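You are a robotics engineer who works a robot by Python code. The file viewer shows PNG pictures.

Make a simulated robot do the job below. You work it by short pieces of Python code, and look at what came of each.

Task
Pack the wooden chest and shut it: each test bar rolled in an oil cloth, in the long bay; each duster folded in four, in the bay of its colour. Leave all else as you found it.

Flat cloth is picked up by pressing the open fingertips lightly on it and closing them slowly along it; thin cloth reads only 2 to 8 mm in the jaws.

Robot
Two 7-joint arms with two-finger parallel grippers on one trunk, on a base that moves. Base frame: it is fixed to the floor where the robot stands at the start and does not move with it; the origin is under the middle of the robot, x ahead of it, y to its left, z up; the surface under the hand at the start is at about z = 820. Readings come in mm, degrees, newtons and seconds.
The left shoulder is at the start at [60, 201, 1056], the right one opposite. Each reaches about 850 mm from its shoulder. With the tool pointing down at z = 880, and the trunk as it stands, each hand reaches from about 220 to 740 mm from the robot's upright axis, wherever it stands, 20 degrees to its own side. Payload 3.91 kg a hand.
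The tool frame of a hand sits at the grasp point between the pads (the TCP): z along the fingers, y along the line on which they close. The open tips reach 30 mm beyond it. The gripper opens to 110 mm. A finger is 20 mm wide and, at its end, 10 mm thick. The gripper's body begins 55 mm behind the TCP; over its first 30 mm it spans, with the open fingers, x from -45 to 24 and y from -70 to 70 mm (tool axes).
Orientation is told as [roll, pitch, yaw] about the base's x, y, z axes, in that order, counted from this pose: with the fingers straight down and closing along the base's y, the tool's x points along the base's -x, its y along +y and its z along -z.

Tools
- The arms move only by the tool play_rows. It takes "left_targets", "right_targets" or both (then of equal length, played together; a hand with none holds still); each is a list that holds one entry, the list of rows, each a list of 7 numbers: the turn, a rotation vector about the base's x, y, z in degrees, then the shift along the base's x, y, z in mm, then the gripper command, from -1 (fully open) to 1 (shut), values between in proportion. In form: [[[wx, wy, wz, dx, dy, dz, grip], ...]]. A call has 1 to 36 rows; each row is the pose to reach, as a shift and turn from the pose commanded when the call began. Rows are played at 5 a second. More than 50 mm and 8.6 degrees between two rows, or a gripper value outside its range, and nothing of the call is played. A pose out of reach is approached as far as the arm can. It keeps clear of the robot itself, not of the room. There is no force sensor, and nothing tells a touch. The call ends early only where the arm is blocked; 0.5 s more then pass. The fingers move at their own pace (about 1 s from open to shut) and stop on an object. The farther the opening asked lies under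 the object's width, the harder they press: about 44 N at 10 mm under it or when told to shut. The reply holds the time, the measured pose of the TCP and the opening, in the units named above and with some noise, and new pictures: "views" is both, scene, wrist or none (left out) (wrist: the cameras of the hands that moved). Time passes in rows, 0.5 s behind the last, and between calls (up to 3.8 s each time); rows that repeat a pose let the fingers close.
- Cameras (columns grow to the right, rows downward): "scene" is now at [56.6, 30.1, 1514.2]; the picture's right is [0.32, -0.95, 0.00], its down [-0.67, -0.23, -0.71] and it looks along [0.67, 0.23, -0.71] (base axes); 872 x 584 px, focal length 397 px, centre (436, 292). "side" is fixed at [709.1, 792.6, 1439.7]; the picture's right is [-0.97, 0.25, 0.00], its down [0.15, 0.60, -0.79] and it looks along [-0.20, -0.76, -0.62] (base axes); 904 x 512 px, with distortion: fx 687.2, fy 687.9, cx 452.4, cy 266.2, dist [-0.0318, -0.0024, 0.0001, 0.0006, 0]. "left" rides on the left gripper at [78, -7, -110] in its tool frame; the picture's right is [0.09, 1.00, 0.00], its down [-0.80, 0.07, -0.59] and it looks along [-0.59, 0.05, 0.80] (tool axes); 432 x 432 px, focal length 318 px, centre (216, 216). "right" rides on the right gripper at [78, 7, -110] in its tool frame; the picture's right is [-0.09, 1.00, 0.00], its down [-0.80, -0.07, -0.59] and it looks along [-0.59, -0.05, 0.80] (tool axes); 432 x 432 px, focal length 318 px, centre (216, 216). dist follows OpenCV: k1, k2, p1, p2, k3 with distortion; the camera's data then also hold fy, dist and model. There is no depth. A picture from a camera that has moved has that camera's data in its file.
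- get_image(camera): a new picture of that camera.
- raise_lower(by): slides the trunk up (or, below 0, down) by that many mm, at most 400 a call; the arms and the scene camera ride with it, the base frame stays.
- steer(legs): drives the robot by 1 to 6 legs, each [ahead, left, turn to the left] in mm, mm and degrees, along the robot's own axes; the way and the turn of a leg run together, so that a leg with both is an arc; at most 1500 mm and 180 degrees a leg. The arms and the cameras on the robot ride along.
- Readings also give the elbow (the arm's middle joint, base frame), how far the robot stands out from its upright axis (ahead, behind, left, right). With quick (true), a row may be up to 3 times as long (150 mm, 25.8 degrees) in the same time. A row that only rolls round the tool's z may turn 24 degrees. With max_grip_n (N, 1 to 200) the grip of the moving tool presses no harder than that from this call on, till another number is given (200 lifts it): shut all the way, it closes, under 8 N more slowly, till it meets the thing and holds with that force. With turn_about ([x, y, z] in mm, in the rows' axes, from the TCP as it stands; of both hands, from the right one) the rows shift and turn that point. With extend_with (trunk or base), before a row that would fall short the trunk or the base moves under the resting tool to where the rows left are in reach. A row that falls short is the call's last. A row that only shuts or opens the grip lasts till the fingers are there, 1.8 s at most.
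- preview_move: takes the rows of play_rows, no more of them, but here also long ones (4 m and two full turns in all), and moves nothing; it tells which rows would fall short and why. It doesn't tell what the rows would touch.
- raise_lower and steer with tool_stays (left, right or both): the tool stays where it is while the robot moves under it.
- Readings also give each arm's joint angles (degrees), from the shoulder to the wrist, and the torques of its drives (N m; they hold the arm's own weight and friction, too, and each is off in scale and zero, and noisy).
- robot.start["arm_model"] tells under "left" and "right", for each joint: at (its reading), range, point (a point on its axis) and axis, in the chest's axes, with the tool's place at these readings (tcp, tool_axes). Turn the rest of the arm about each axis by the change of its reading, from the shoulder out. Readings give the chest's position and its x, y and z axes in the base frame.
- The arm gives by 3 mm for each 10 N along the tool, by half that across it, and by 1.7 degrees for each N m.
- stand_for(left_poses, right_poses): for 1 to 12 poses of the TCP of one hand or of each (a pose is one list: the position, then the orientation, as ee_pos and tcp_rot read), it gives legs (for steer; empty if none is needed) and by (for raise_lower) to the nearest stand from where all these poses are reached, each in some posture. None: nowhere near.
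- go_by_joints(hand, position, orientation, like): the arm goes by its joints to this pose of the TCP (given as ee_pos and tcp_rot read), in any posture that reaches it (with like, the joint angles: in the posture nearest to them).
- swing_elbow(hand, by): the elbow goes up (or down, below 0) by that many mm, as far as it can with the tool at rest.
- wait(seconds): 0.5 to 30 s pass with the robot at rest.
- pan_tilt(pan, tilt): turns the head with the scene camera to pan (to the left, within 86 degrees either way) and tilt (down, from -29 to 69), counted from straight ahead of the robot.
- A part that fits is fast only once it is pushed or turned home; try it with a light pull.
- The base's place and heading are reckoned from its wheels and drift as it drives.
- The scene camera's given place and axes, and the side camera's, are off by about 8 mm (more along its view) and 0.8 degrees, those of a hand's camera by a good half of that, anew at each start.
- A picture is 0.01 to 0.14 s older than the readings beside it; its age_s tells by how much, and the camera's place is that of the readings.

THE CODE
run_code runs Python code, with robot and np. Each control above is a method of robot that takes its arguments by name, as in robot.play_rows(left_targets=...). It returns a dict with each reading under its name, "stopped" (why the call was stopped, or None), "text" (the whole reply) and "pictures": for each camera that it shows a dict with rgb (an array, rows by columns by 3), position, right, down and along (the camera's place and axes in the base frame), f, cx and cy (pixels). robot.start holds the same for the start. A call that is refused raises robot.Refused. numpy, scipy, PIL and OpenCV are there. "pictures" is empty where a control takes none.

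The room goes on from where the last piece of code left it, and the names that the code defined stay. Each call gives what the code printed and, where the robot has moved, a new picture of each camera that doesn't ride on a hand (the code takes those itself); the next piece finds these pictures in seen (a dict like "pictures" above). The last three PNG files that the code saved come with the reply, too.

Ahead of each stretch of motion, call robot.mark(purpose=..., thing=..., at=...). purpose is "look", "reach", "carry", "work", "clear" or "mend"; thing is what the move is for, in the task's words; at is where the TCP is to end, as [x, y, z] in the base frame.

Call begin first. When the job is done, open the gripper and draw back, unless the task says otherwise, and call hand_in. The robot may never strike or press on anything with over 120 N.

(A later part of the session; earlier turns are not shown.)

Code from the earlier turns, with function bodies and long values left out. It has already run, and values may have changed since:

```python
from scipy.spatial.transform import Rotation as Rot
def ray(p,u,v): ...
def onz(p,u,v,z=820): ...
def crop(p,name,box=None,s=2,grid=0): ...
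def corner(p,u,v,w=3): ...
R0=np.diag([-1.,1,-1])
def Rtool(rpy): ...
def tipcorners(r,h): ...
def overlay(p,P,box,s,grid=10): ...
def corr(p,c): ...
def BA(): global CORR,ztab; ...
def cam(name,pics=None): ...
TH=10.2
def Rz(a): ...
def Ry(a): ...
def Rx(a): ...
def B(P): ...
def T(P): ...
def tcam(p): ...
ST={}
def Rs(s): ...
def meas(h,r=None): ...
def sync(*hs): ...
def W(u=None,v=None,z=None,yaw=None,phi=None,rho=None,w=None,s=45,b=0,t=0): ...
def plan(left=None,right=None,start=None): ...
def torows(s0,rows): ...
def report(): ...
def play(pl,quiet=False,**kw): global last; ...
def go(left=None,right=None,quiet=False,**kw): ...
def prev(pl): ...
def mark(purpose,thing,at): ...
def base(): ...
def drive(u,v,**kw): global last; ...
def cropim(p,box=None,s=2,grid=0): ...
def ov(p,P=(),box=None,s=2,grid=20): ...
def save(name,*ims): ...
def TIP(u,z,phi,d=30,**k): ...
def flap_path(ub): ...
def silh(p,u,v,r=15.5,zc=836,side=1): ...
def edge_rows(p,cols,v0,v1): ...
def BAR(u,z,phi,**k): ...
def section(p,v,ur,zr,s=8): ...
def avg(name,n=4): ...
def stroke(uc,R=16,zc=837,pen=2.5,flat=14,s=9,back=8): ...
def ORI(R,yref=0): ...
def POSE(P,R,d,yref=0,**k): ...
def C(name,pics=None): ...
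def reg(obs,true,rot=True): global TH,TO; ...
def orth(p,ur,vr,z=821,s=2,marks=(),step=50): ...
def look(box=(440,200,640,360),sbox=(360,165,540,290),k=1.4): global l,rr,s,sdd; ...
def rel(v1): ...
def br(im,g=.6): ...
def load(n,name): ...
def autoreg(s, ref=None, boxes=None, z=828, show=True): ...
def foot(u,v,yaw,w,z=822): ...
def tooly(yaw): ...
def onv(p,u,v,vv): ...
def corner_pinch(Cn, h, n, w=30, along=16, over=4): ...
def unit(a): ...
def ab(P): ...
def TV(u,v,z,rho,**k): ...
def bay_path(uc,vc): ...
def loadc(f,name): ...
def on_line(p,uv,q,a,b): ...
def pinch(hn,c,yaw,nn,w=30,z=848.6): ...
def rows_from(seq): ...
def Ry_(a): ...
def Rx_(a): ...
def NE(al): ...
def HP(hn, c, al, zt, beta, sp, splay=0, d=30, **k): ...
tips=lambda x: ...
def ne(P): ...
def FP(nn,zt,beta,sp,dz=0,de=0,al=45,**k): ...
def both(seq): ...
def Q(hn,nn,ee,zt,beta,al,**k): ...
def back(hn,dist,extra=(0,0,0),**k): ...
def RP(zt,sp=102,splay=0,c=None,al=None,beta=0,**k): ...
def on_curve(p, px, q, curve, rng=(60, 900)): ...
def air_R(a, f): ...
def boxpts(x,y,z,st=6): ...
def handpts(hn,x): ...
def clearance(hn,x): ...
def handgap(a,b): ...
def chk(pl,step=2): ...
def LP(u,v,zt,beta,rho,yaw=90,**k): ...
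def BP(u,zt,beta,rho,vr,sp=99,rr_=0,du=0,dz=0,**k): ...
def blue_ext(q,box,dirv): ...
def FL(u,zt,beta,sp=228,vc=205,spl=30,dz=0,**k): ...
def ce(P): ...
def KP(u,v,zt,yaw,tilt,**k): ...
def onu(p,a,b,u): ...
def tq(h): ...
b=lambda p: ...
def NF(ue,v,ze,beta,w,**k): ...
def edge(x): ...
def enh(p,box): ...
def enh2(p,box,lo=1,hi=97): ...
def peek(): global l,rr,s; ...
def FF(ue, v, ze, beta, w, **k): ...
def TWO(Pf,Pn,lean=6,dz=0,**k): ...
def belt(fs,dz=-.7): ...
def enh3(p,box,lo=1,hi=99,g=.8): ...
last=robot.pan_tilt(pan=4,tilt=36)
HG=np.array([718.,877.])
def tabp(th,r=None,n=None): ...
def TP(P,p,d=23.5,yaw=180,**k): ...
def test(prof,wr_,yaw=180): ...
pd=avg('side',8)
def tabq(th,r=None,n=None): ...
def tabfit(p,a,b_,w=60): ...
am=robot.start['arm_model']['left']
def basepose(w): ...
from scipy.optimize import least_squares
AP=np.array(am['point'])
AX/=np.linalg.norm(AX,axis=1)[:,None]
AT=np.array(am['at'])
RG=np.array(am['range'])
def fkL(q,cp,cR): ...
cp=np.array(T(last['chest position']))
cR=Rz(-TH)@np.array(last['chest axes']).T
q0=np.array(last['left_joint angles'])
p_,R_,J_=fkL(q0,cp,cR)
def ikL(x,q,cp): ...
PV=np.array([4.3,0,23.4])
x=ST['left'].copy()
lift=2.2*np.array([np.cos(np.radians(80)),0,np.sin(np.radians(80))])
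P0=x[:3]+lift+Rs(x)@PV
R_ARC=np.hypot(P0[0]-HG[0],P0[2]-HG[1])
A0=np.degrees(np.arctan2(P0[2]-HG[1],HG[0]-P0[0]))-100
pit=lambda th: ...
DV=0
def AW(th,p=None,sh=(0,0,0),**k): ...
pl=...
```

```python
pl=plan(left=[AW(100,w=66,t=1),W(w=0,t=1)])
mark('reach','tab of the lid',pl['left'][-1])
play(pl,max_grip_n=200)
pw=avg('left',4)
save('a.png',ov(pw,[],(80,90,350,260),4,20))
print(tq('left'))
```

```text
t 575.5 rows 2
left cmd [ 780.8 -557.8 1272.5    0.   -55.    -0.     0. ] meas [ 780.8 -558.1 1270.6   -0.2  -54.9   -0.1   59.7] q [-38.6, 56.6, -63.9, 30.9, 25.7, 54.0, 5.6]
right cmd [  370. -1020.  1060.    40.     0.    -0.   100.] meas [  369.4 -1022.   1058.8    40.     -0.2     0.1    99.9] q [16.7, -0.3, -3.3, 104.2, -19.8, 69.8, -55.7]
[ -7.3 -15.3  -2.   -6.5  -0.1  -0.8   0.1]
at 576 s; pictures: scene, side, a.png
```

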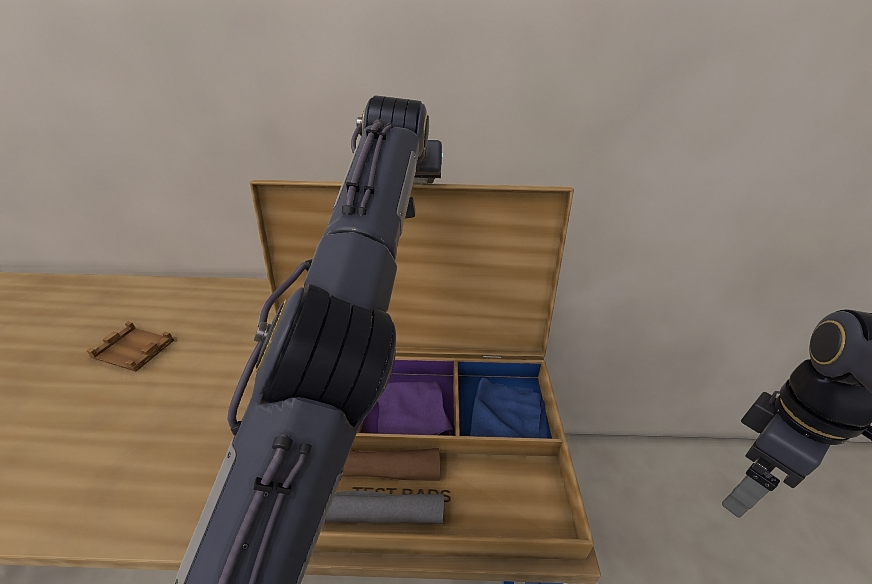

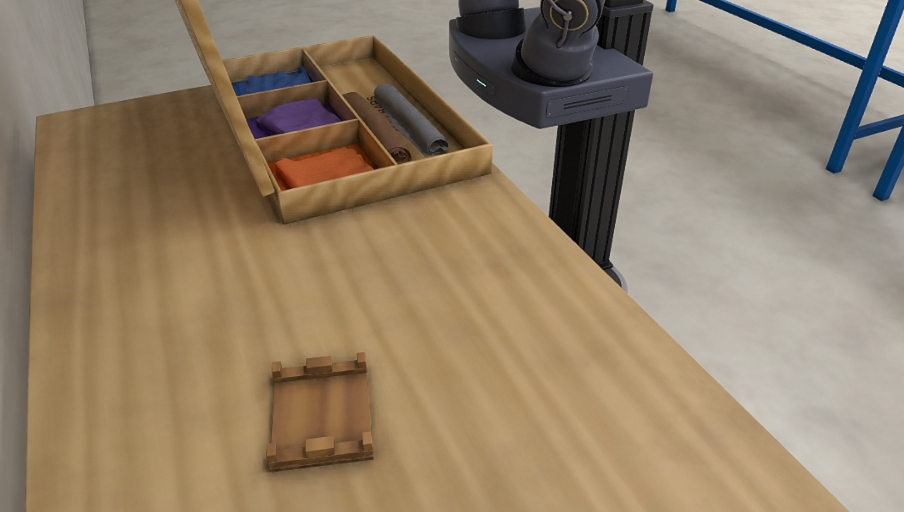

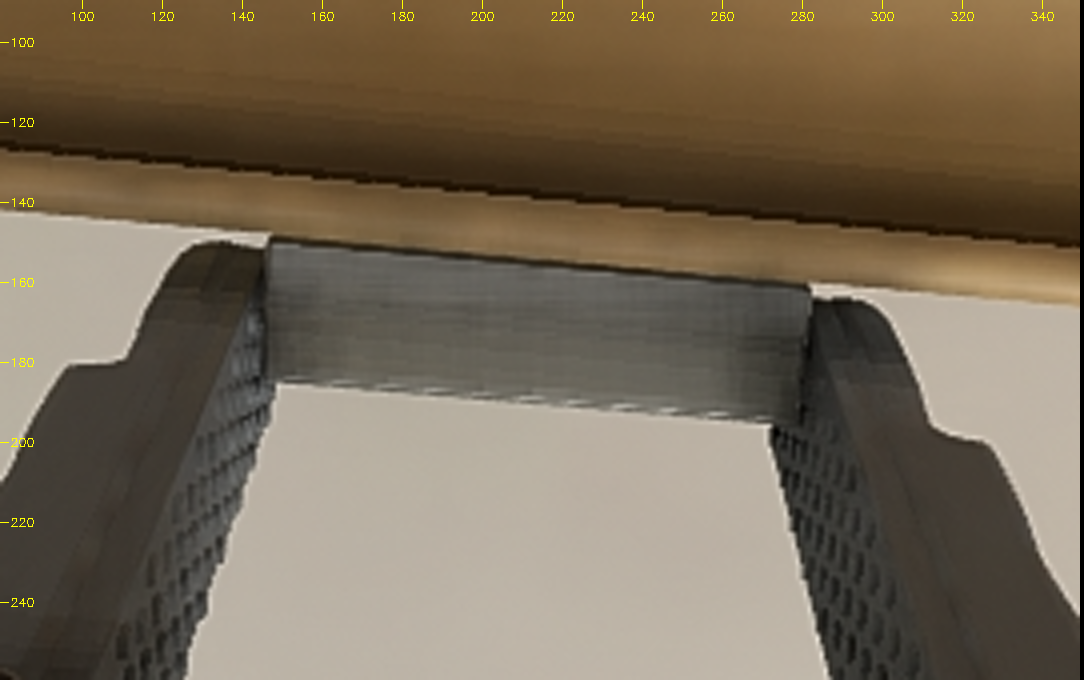

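```python
def piv(x): return x[:3]+Rs(x)@PV
def arcstate():
    for nm,x in (('cmd',ST['left']),('meas',meas('left'))):
        P=piv(x); print(nm,P.round(1),'r',round(np.hypot(P[0]-HG[0],P[2]-HG[1]),1),'th',round(np.degrees(np.arctan2(P[2]-HG[1],HG[0]-P[0]))-A0,1))
    print(tq('left'))
def arcrows(a,b_,step=3.0):
    n=int(np.ceil(abs(a-b_)/step))+1
    wts=np.ones(n); wts[0]=.5; wts[-1]=.5
    ths=a+(b_-a)*np.cumsum(wts)/wts.sum()
    return {'left':np.array([[*AW(t)['x'][:6],0] for t in ths],float)}
arcstate()
R_ARC-=0.7
pl=arcrows(100,76)
mark('work','lid of the chest',AW(55)['x'])
play(pl); arcstate()
pw=avg('left',4)
save('a.png',ov(pw,[],(80,90,350,260),4,20))
```

```text
cmd [ 797.5 -557.8 1255.6] r 386.8 th 100.0
meas [ 797.5 -558.2 1253.6] r 384.9 th 100.1
[ -7.3 -15.3  -2.   -6.5  -0.1  -0.8   0.1]
t 577.8 rows 9
left cmd [ 621.2 -559.4 1272.5    0.   -51.3   -0.     0. ] meas [ 620.9 -560.9 1270.7    0.9  -52.     0.8   59.7] q [-76.5, 42.1, -80.9, 75.1, 17.8, 44.0, 4.7]
right cmd [  370. -1020.  1060.    40.     0.    -0.   100.] meas [  369.3 -1021.9  1059.7    40.     -0.2     0.1    99.9] q [16.7, -0.2, -3.3, 104.3, -19.9, 69.8, -55.7]
cmd [ 636.8 -559.4 1254.5] r 386.1 th 76.0
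meas [ 636.7 -560.7 1252.9] r 384.6 th 75.9
[-4.7 -7.7 -2.1 -7.   0.1 -0.5 -0.1]
at 578 s; pictures: scene, side, a.png
```

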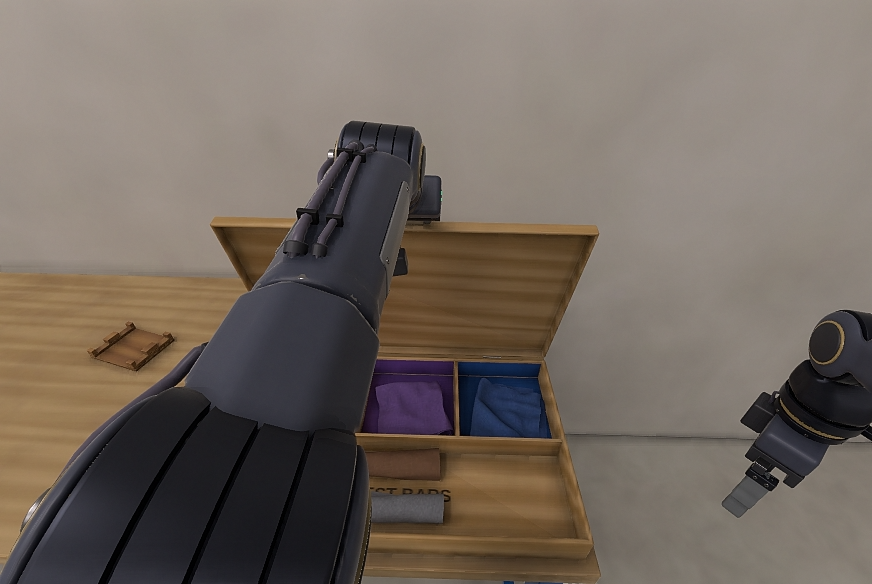

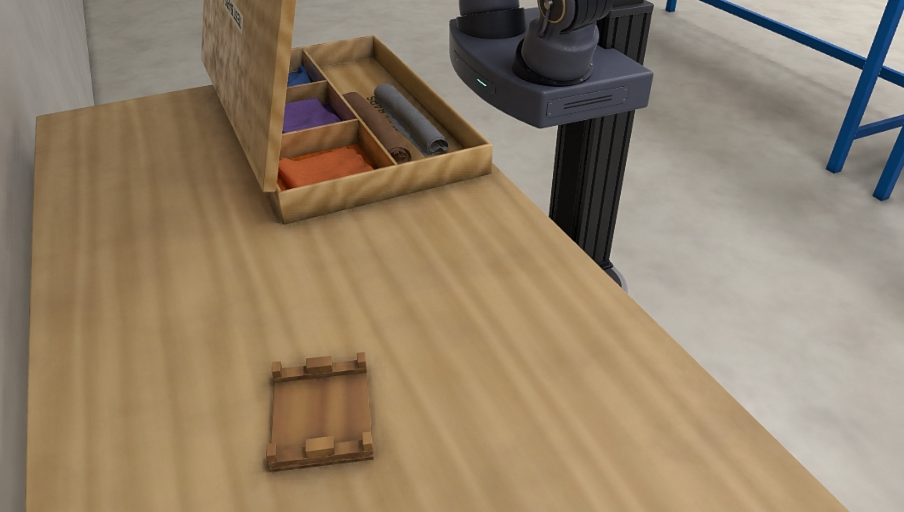

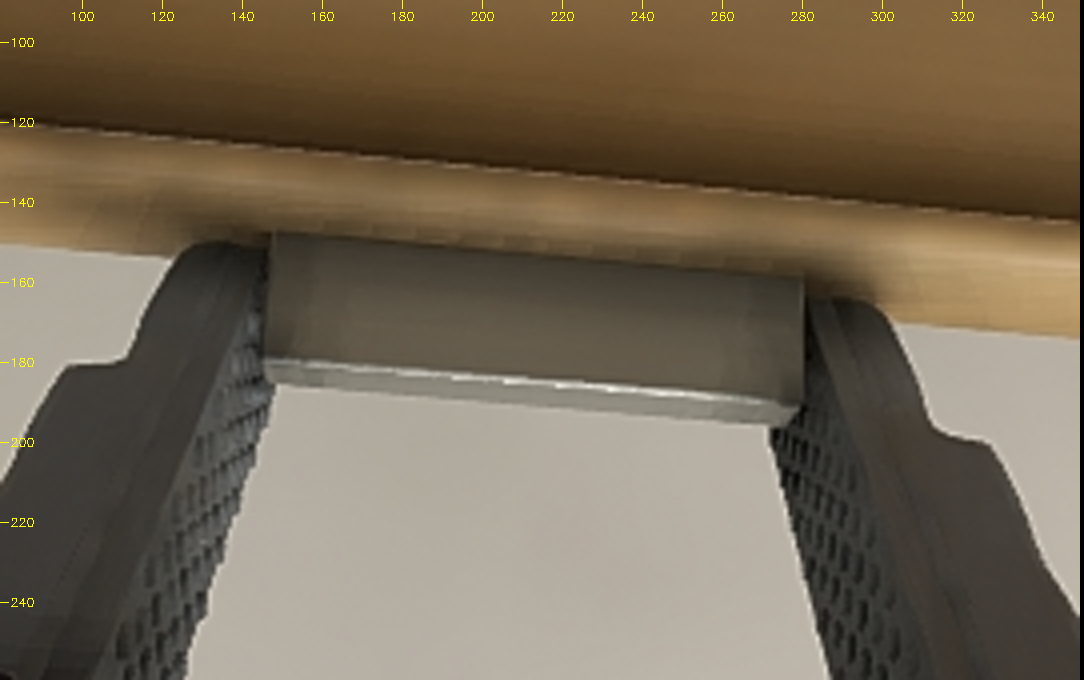

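```python
def tabtool(pw,pairs):
    x=meas('left');R=Rs(x)
    for nm,a,b_ in pairs:
        o,d1=ray(pw,*a);_,d2=ray(pw,*b_); o=R.T@(o-x[:3]); d1=R.T@d1; d2=R.T@d2
        d1=d1/np.hypot(d1[0],d1[2]); d2=d2/np.hypot(d2[0],d2[2]); t=60/abs(d1[1]-d2[1]); P=o+t*(d1+d2)/2
        Pw=x[:3]+R@P
        print(nm,'tool',P.round(1),'world',Pw.round(1),'r',round(np.hypot(Pw[0]-HG[0],Pw[2]-HG[1]),1))
tabtool(pw,[('base',(147.8,147),(280.5,159)),('tip in',(145.3,179),(280,189.5)),('tip out',(146.5,185),(277.5,196))])
```

```text
base tool [12.6  0.8 28. ] world [ 635.2 -559.9 1243.5] r 375.7
tip in tool [ 2.2  1.1 18. ] world [ 633.7 -559.6 1257.8] r 390.1
tip out tool [-2.1  1.2 19.7] world [ 637.7 -559.5 1260.2] r 391.5
at 578 s; pictures: none, as the robot has not moved
```

```python
pl=arcrows(76,58)
mark('work','lid of the chest',AW(58)['x'])
play(pl); arcstate()
pw=avg('left',4); pw58=pw; pd58=avg('side',4); q58=last['left_joint angles']
save('a.png',ov(pw,[],(80,90,350,260),4,20))
```

```text
t 579.7 rows 7
left cmd [ 509.4 -560.5 1229.7    0.   -48.5   -0.     0. ] meas [ 510.6 -561.8 1227.5    0.5  -48.8    0.5   59.9] q [-104.0, 39.3, -96.1, 98.8, 11.7, 40.0, 9.6]
right cmd [  370. -1020.  1060.    40.     0.    -0.   100.] meas [  370.6 -1021.   1058.8    40.     -0.2     0.1    99.9] q [16.7, -0.2, -3.3, 104.2, -19.9, 69.8, -55.7]
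cmd [ 524.1 -560.5 1210.9] r 386.1 th 58.0
meas [ 525.4 -561.7 1208.9] r 383.7 th 58.0
[-2.7 -4.2 -4.  -8.6 -0.3 -1.1 -0.1]
at 580 s; pictures: scene, side, a.png
```

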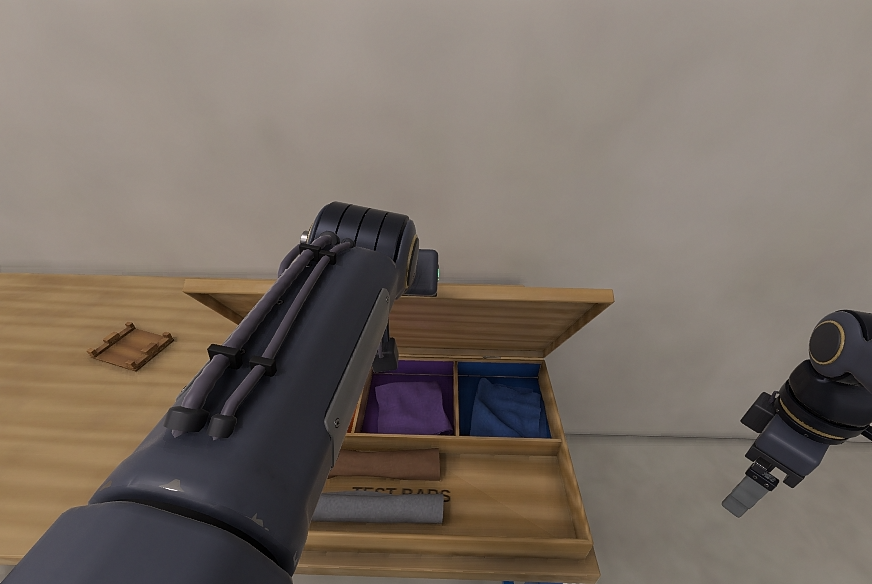

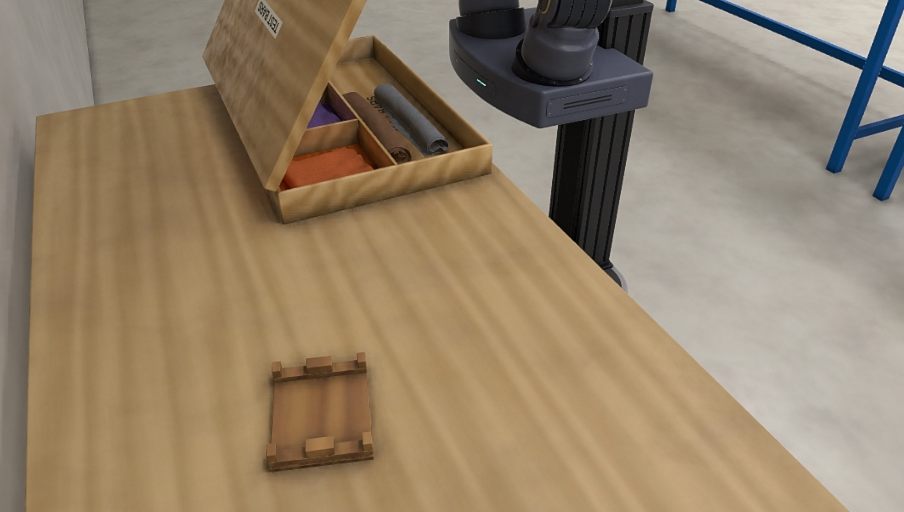

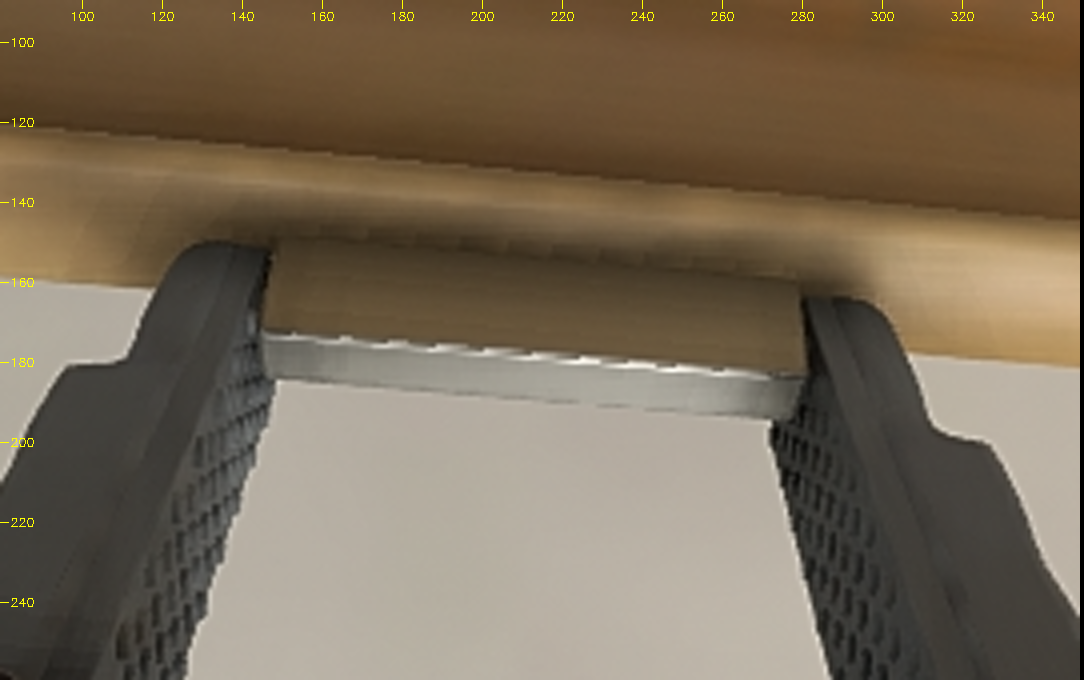

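```python
tabtool(pw,[('base',(148.8,148),(279,159.5)),('tip in',(145.2,172.3),(281,183.5)),('tip out',(147,184),(277.5,194.5))])
cmd58=ST['left'].copy(); m58=meas('left')
mark('work','lid of the chest',ST['left'])
last=robot.steer(legs=[[-230.0,0.0,0.0]],tool_stays='left')
print('stopped',last['stopped'],base()); print(last['text'][:300]); report(); arcstate()
pw=avg('left',4)
save('a.png',ov(pw,[],(80,90,350,260),4,20))
```

```text
base tool [10.   0.8 30.4] world [ 526.9 -560.9 1200. ] r 375.3
tip in tool [ 4.   1.1 18.6] world [ 522.  -560.6 1212.2] r 388.4
tip out tool [-3.   1.3 20.6] world [ 528.  -560.4 1216.2] r 388.8
stopped None [-189.6 -616.8   -1.4]
clock: 584.7
left_ee_pos: [602.9, -450.0, 1225.7]
left_tcp_rot: [0.2, -48.4, 9.9]
left_width: 59.6
left_joint angles: [-48.1, 53.4, -64.7, 48.5, 23.5, 50.7, 4.3]
left_joint torques: [-5.62, -18.49, -4.74, -8.34, -0.49, -1.39, -0.01]
left_elbow: [140.2, -512.2, 1315.2]
right_ee_pos: [315.5, -962.8, 1
left cmd [ 509.4 -560.5 1229.7    0.   -48.5   -0.     0. ] meas [ 514.5 -559.3 1225.7    0.2  -48.4    0.3   59.6] q [-48.1, 53.4, -64.7, 48.5, 23.5, 50.7, 4.3]
right cmd [  370. -1020.  1060.    40.     0.    -0.   100.] meas [  143.1 -1015.   1059.7    40.2    -0.3     0.3    99.9] q [16.7, -0.4, -3.3, 104.4, -19.9, 69.7, -55.7]
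cmd [ 524.1 -560.5 1210.9] r 386.1 th 58.0
meas [ 529.1 -559.2 1206.9] r 380.2 th 58.4
[ -5.6 -18.5  -4.7  -8.3  -0.5  -1.4  -0. ]
at 585 s; pictures: scene, side, a.png
```

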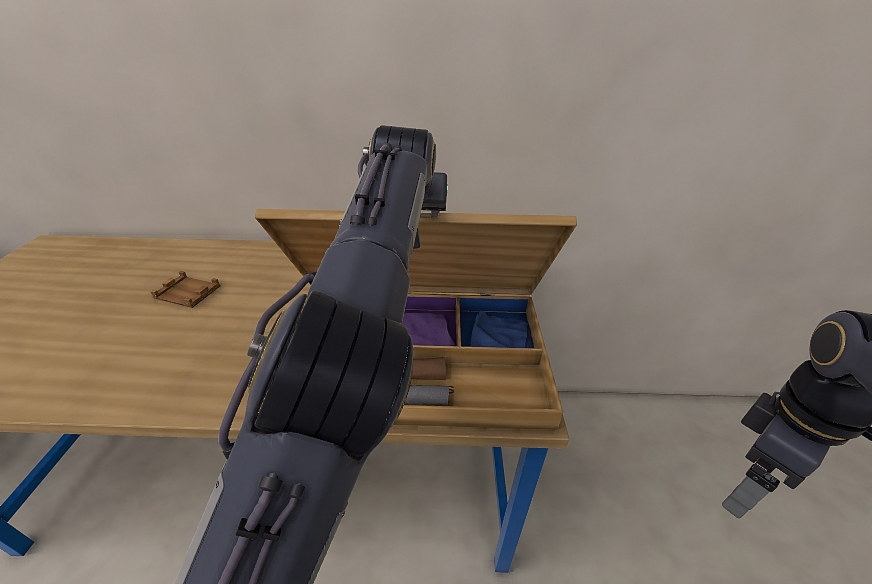

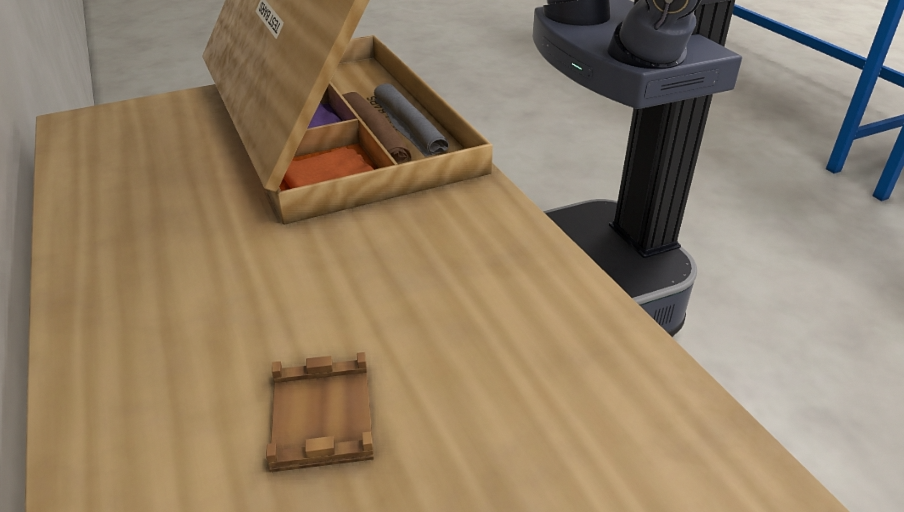

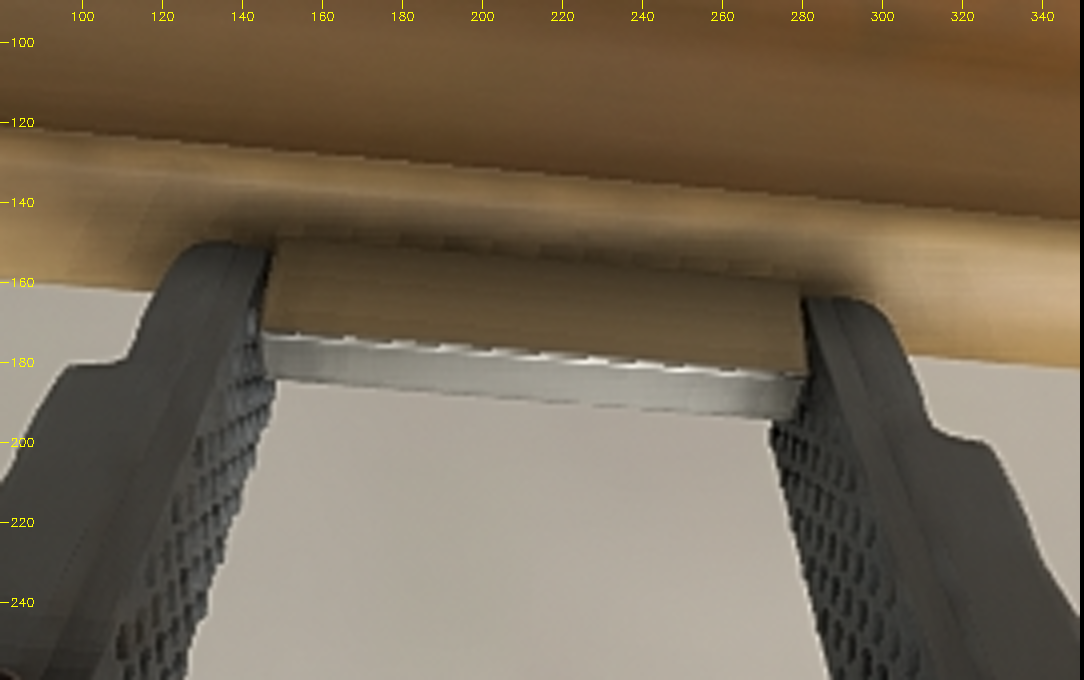

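```python
sync('right')
m=meas('left')
ST['left']=np.array([511.0,-560.3,1228.0,0,-48.5,0,0])
HG=[724.6,879.0]
P=piv(m); R_ARC=np.hypot(P[0]-HG[0],P[2]-HG[1])+0.6; thn=np.degrees(np.arctan2(P[2]-HG[1],HG[0]-P[0]))-A0
DV=2.0
pit=lambda th: float(np.interp(th,[0,thn],[10,41.5]))
print(R_ARC,thn,np.round(np.array(AW(thn)['x'][:6]),1),np.round(np.array(AW(0)['x'][:6]),1))
full=arcrows(thn,0); prev(full)
pl=arcrows(thn,28)
mark('work','lid of the chest',AW(0)['x'])
play(pl); arcstate()
pw=avg('left',4)
save('a.png',ov(pw,[],(80,90,350,260),4,20))
```

```text
382.3967384984604 57.341729177040285 [ 514.1 -558.5 1226.2    0.   -48.5   -0. ] [ 320.1 -560.3  899.7    0.   -80.    -0. ]
every row is in reach
t 587.4 rows 11
left cmd [ 373.7 -559.8 1083.3    0.   -64.6   -0.     0. ] meas [ 372.4 -561.6 1081.4    0.3  -64.8    0.6   59.6] q [-74.8, 47.7, -65.5, 111.9, 23.2, -10.7, 4.8]
right cmd [  143.1 -1015.   1059.7    40.2    -0.3     0.3   100. ] meas [  143.3 -1015.   1059.8    40.2    -0.3     0.3    99.9] q [16.7, -0.2, -3.3, 104.3, -19.9, 69.8, -55.5]
cmd [ 393.  -559.8 1069.4] r 382.4 th 28.0
meas [ 391.8 -561.5 1067.5] r 382.5 th 27.7
[-0.1 -9.4 -5.2 -5.4  0.1 -1.1  0.2]
at 587 s; pictures: scene, side, a.png
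```

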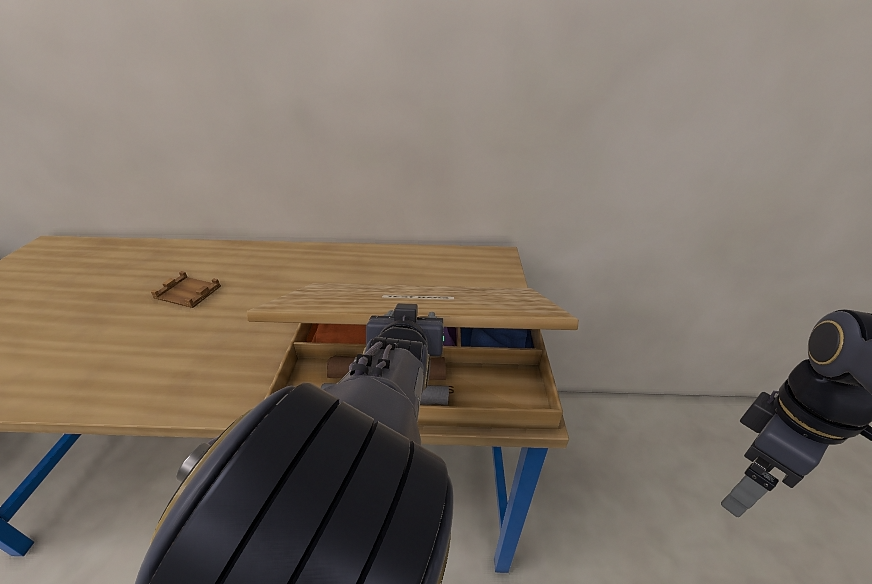

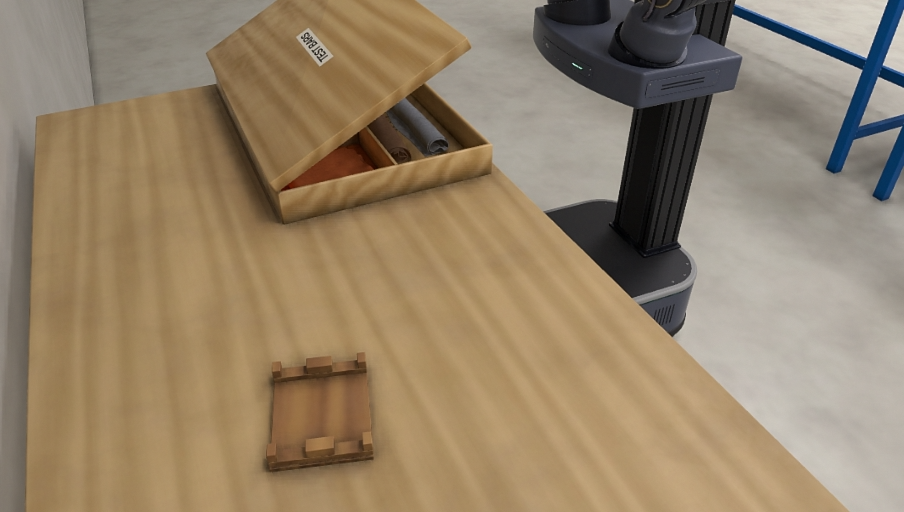

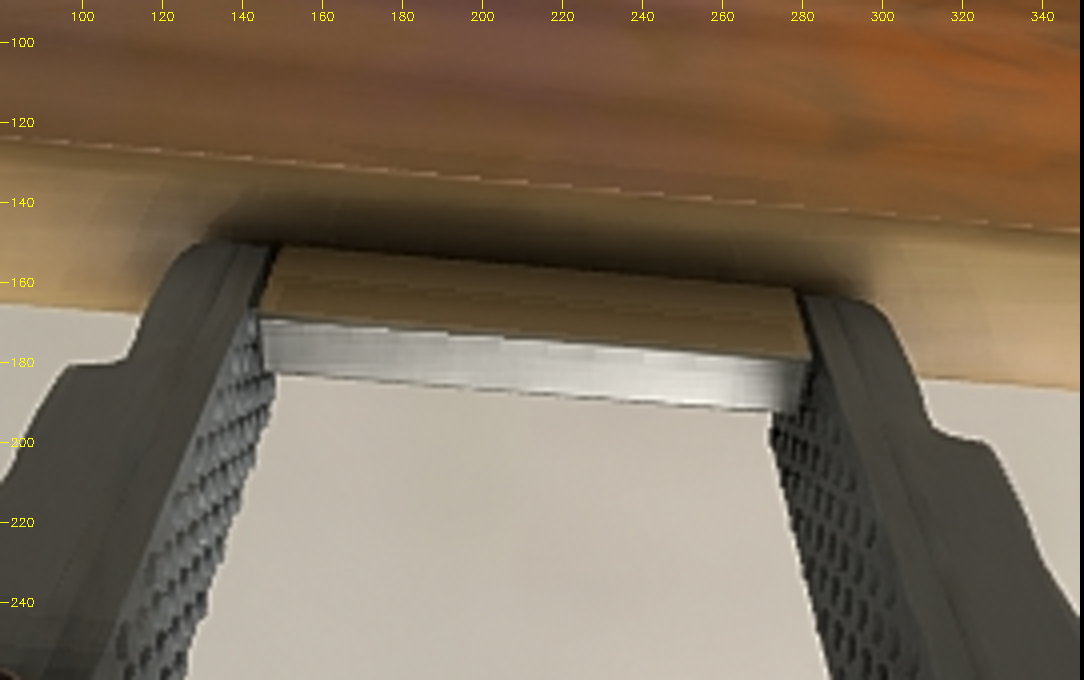

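```python
tabtool(pw,[('base',(149.2,150.5),(277.5,161.5)),('tip in',(144.3,168),(282,179)),('tip out',(146,182),(278.5,192.5))])
pd=avg('side',8)
save('a.png',ov(pd,[],(430,20,500,80),12,10))
save('b.png',ov(pd,[],(260,160,330,230),12,10))
ps=avg('scene',4)
print(onz(ps,565,441,820),onz(ps,450,438,820),onz(ps,561,427,820))
```

```text
base tool [ 9.1  0.1 31.3] world [ 396.9 -561.4 1059.9] r 374.3
tip in tool [ 7.4  0.3 17.6] world [ 385.2 -561.2 1067.2] r 388.1
tip out tool [-0.2  0.5 18.7] world [ 389.4 -561.  1073.7] r 387.6
[ 327.8 -865.1  820. ] [ 324.7 -638.1  820. ] [ 359.5 -864.2  820. ]
at 587 s; pictures: a.png, b.png
```

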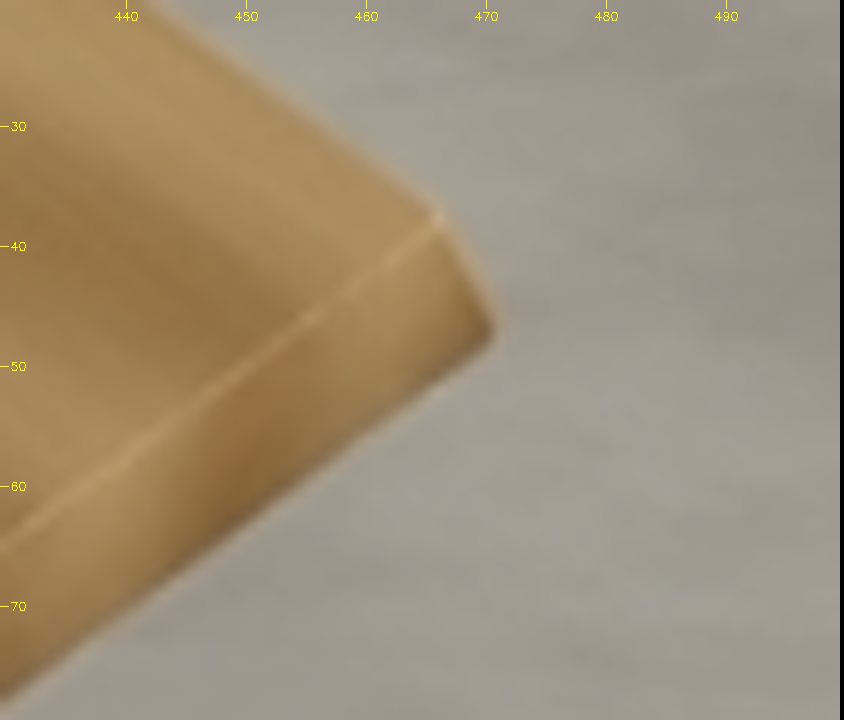

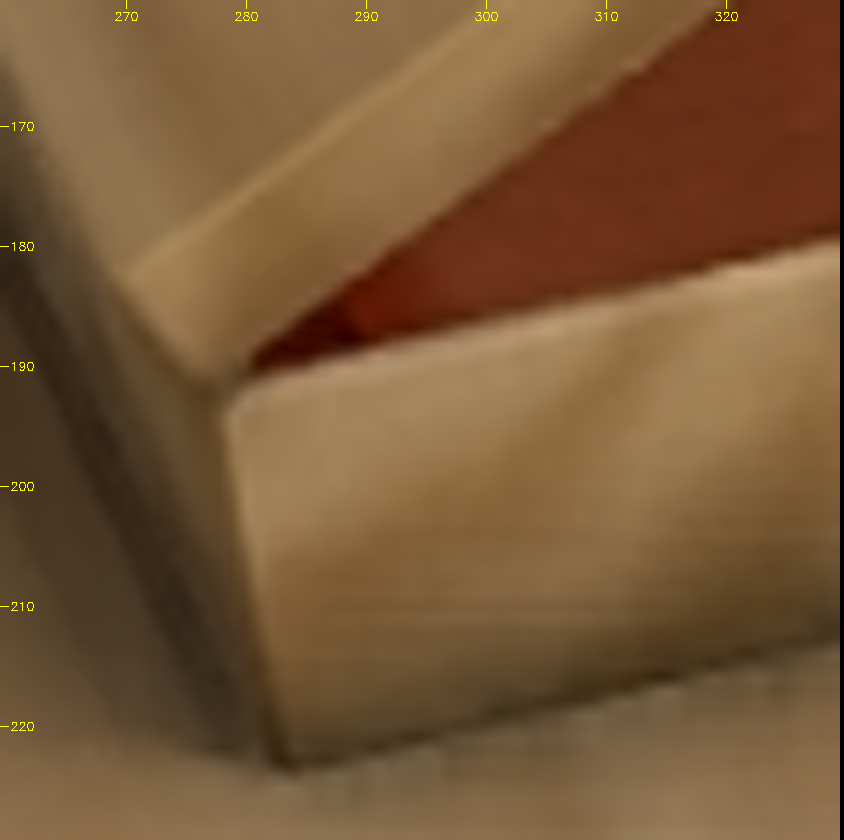

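```python
a=onv(pd,471,47.2,-268); h=onv(pd,277,191.8,-268); f=onv(pd,491.5,145.5,-268); wb=onv(pd,278.3,193.3,-268)
print(a,h,f,wb, np.degrees(np.arctan2(a[2]-h[2],h[0]-a[0])), np.degrees(np.arctan2(f[2]-wb[2],wb[0]-f[0])), np.linalg.norm(a-h), np.linalg.norm(f-wb))
for th in (10,5,0,-1):
    x=np.array([*AW(th)['x'][:6],60],float); hp=handpts('left',x)
    print(th,{k:(P[:,0].max().round(),P[:,2].min().round()) for k,P in hp.items()},piv(x).round(1))
```

```text
[ 386.9 -268.  1053.7] [ 710.3 -268.   880.3] [ 345.4 -268.   877.6] [ 708.8 -268.   877.2] 28.19333436320269 0.0593136630921606 366.92150188065506 363.4299418381103
10 {'finger': (np.float64(361.0), np.float64(950.0)), 'body': (np.float64(288.0), np.float64(960.0)), 'cam': (np.float64(227.0), np.float64(896.0)), 'wrist': (np.float64(255.0), np.float64(946.0))} [ 350.4 -560.3  957.6]
5 {'finger': (np.float64(355.0), np.float64(918.0)), 'body': (np.float64(279.0), np.float64(923.0)), 'cam': (np.float64(223.0), np.float64(856.0)), 'wrist': (np.float64(246.0), np.float64(907.0))} [ 344.9 -560.3  924.7]
0 {'finger': (np.float64(351.0), np.float64(885.0)), 'body': (np.float64(274.0), np.float64(886.0)), 'cam': (np.float64(222.0), np.float64(817.0)), 'wrist': (np.float64(240.0), np.float64(868.0))} [ 342.4 -560.3  891.4]
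-1 {'finger': (np.float64(351.0), np.float64(878.0)), 'body': (np.float64(274.0), np.float64(879.0)), 'cam': (np.float64(222.0), np.float64(810.0)), 'wrist': (np.float64(240.0), np.float64(861.0))} [ 342.2 -560.3  884.7]
at 587 s; pictures: none, as the robot has not moved
```

```python
ths=[26.5,23.5,20.5,17.5,14.5,11.5,8.7,6.2,4.2,2.6,1.4,0.5,-0.2,-0.7]
pl={'left':np.array([[*AW(t)['x'][:6],0] for t in ths],float)}
mark('work','lid of the chest',pl['left'][-1])
play(pl); arcstate()
pw=avg('left',4); pd=avg('side',6)
save('a.png',ov(b(pw) if False else pw,[],(0,0,432,260),2,20))
save('b.png',ov(pd,[],(260,110,510,235),4,20))
```

```text
t 590.4 rows 14
left cmd [ 320.  -560.3  895.     0.   -80.    -0.     0. ] meas [ 320.1 -562.   899.5    3.5  -81.     4.    59.6] q [-60.6, 80.0, -41.8, 122.9, 36.3, -64.7, 22.5]
right cmd [  143.1 -1015.   1059.7    40.2    -0.3     0.3   100. ] meas [  141.7 -1014.6  1059.9    40.2    -0.3     0.3    99.9] q [16.6, -0.2, -3.2, 104.3, -19.9, 69.7, -55.4]
cmd [ 342.3 -560.3  886.7] r 382.4 th -0.7
meas [ 342.5 -561.7  891.6] r 382.3 th 0.0
[ 1.8 -8.2 -1.9  1.9  0.2  1.9  0.2]
at 590 s; pictures: scene, side, a.png, b.png
```

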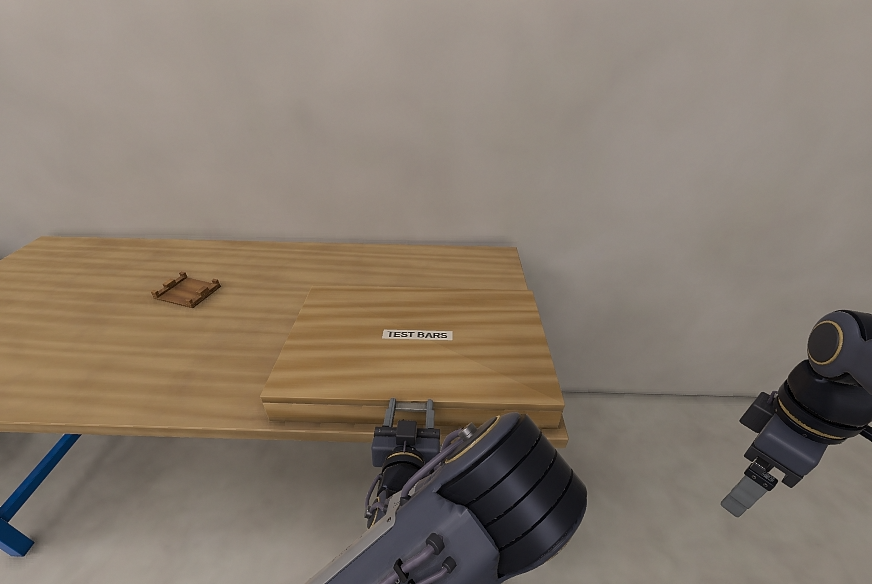

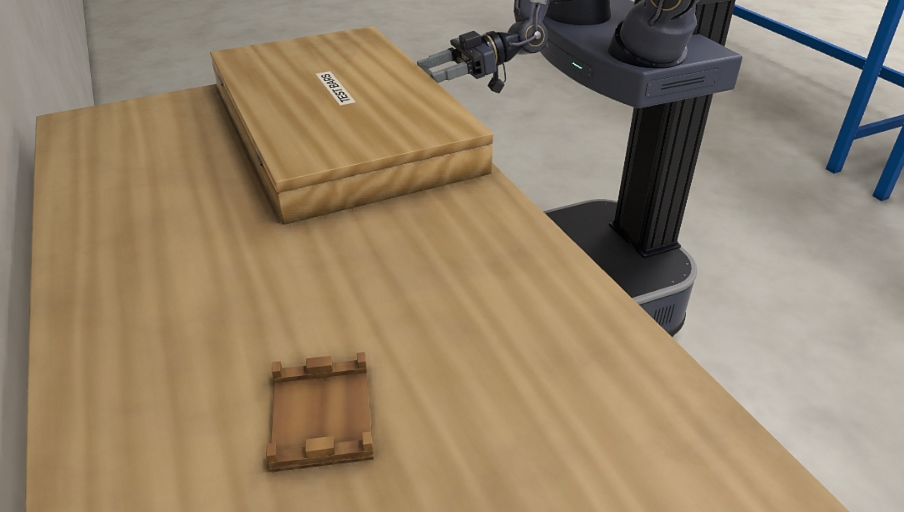

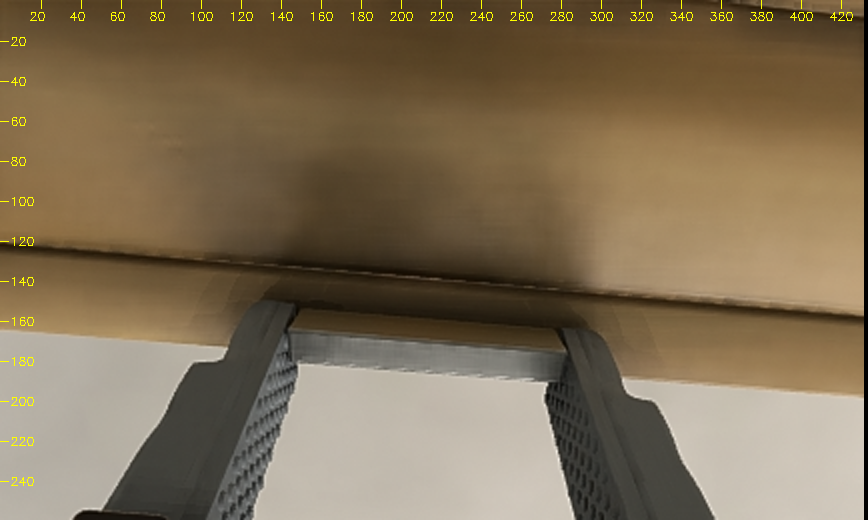

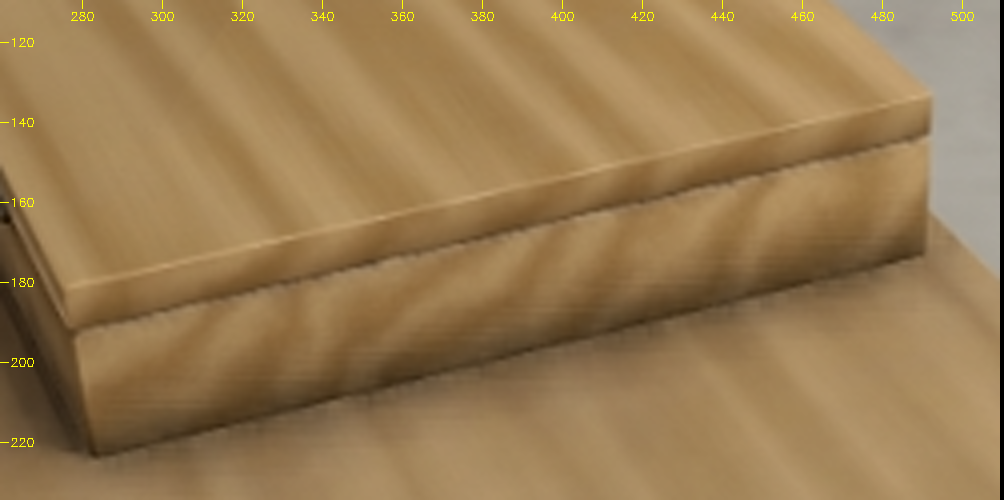

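```python
x=ST['left']
pl=plan(left=[W(z=x[2]+4,w=84,t=1),W(u=x[0]-28,z=x[2]+16,w=100,s=25,b=.8),W(u=x[0]-65,z=x[2]+95,phi=-70,w=108,s=35)])
prev(pl)
mark('clear','lid of the chest',pl['left'][-1])
play(pl)
pd=avg('side',6); ps=avg('scene',4)
save('b.png',ov(pd,[],(200,10,520,235),3,20))
save('a.png',ov(ps,[],(240,270,600,450),3,20))
```

```text
every row is in reach
t 592.7 rows 5
left cmd [ 255.  -560.3  990.     0.   -70.    -0.   108. ] meas [ 258.9 -558.1  987.7   -0.4  -70.    -0.2  108.3] q [-77.1, 53.3, -50.1, 136.9, 33.3, -44.0, 10.1]
right cmd [  143.1 -1015.   1059.7    40.2    -0.3     0.3   100. ] meas [  142.5 -1014.   1059.6    40.2    -0.3     0.3    99.9] q [16.7, -0.1, -3.3, 104.2, -19.9, 69.8, -55.6]
at 593 s; pictures: scene, side, b.png, a.png
```

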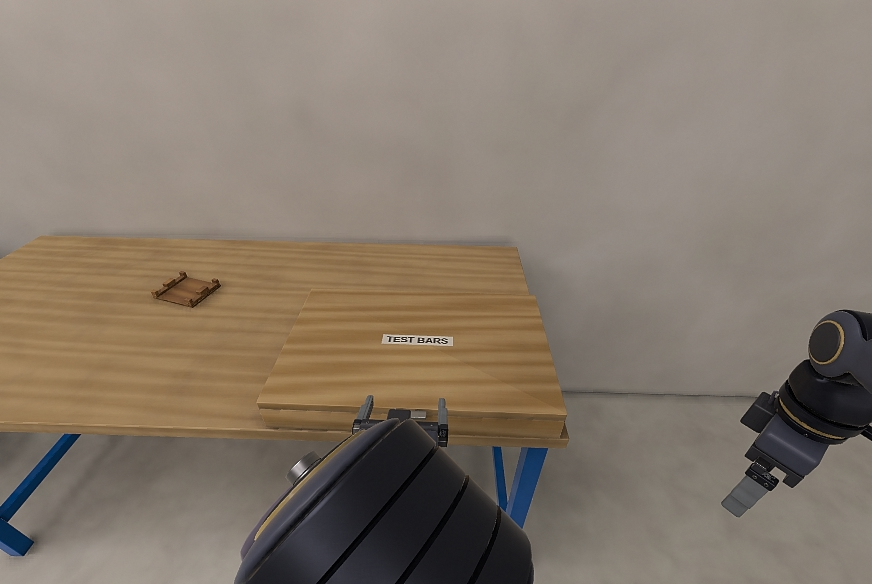

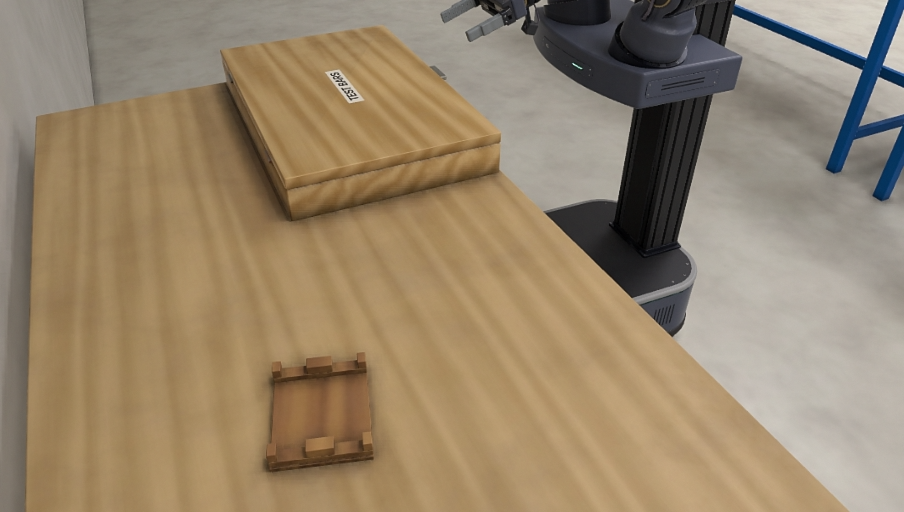

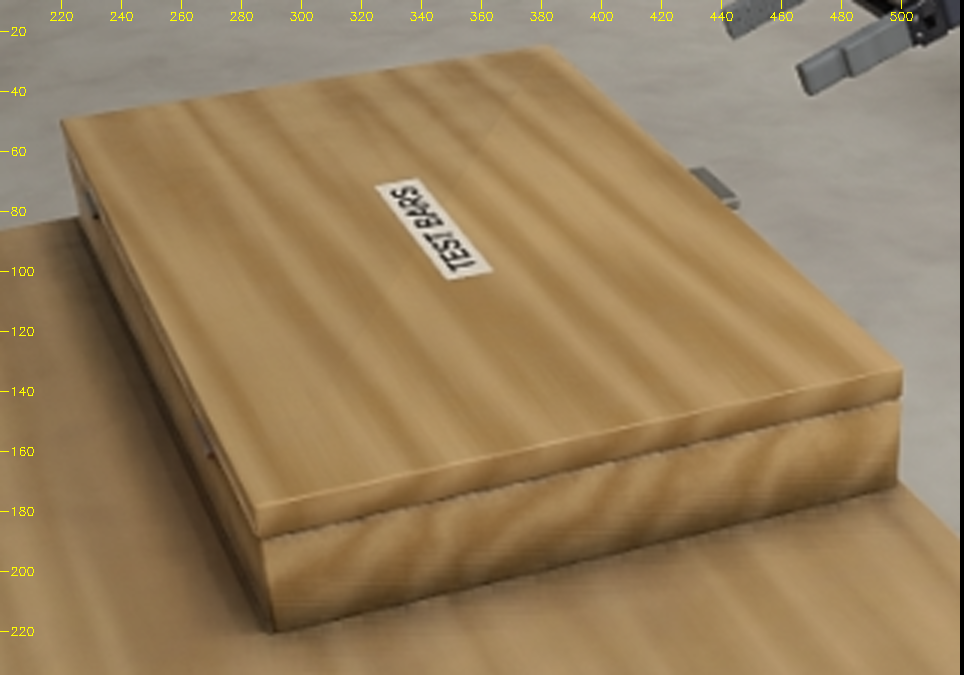

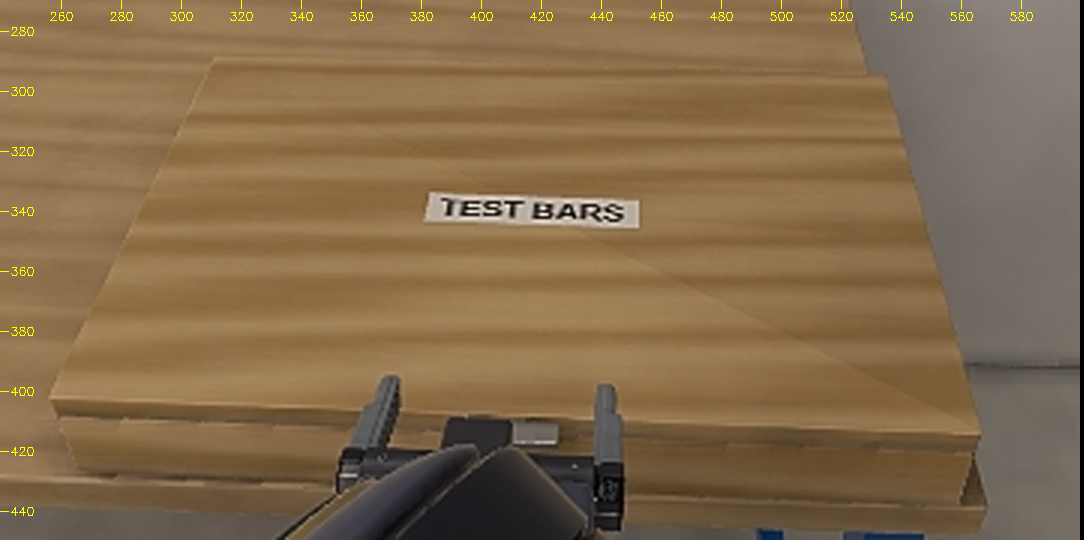

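```python
for nm,p0,p1 in [('back-left foot',(283,224),(290.5,220.5)),('front-left foot',(491,173.3),(498.5,171.5))]:
    A=onz(pd,*p0,820);Bq=onz(pd,*p1,820); print(nm,A.round(1),Bq.round(1),(Bq-A).round(1))
print('table edge',onz(pd,520,190,820).round(),onz(pd,700,369,820).round())
print('scene: chest foot',onz(ps,560,437,820).round(),onz(ps,266,426,820).round(),'table edge',onz(ps,568,439,820).round(),onz(ps,250,429,820).round())
pw=avg('left',4)
save('a.png',ov(pd58,[],(370,90,470,175),8,10))
save('b.png',ov(ps,[],(500,400,580,455),10,10))
save('c.png',pw['rgb'][::-1,::-1].copy())
```

```text
back-left foot [ 710.  -269.4  820. ] [ 696.8 -274.1  820. ] [-13.2  -4.7   0. ]
front-left foot [ 341.6 -272.9  820. ] [ 326.8 -273.   820. ] [-14.8  -0.1   0. ]
table edge [ 322. -204.  820.] [320. 248. 820.]
scene: chest foot [ 336. -857.  820.] [ 336. -267.  820.] table edge [ 332. -872.  820.] [ 328. -237.  820.]
at 593 s; pictures: a.png, b.png, c.png
```

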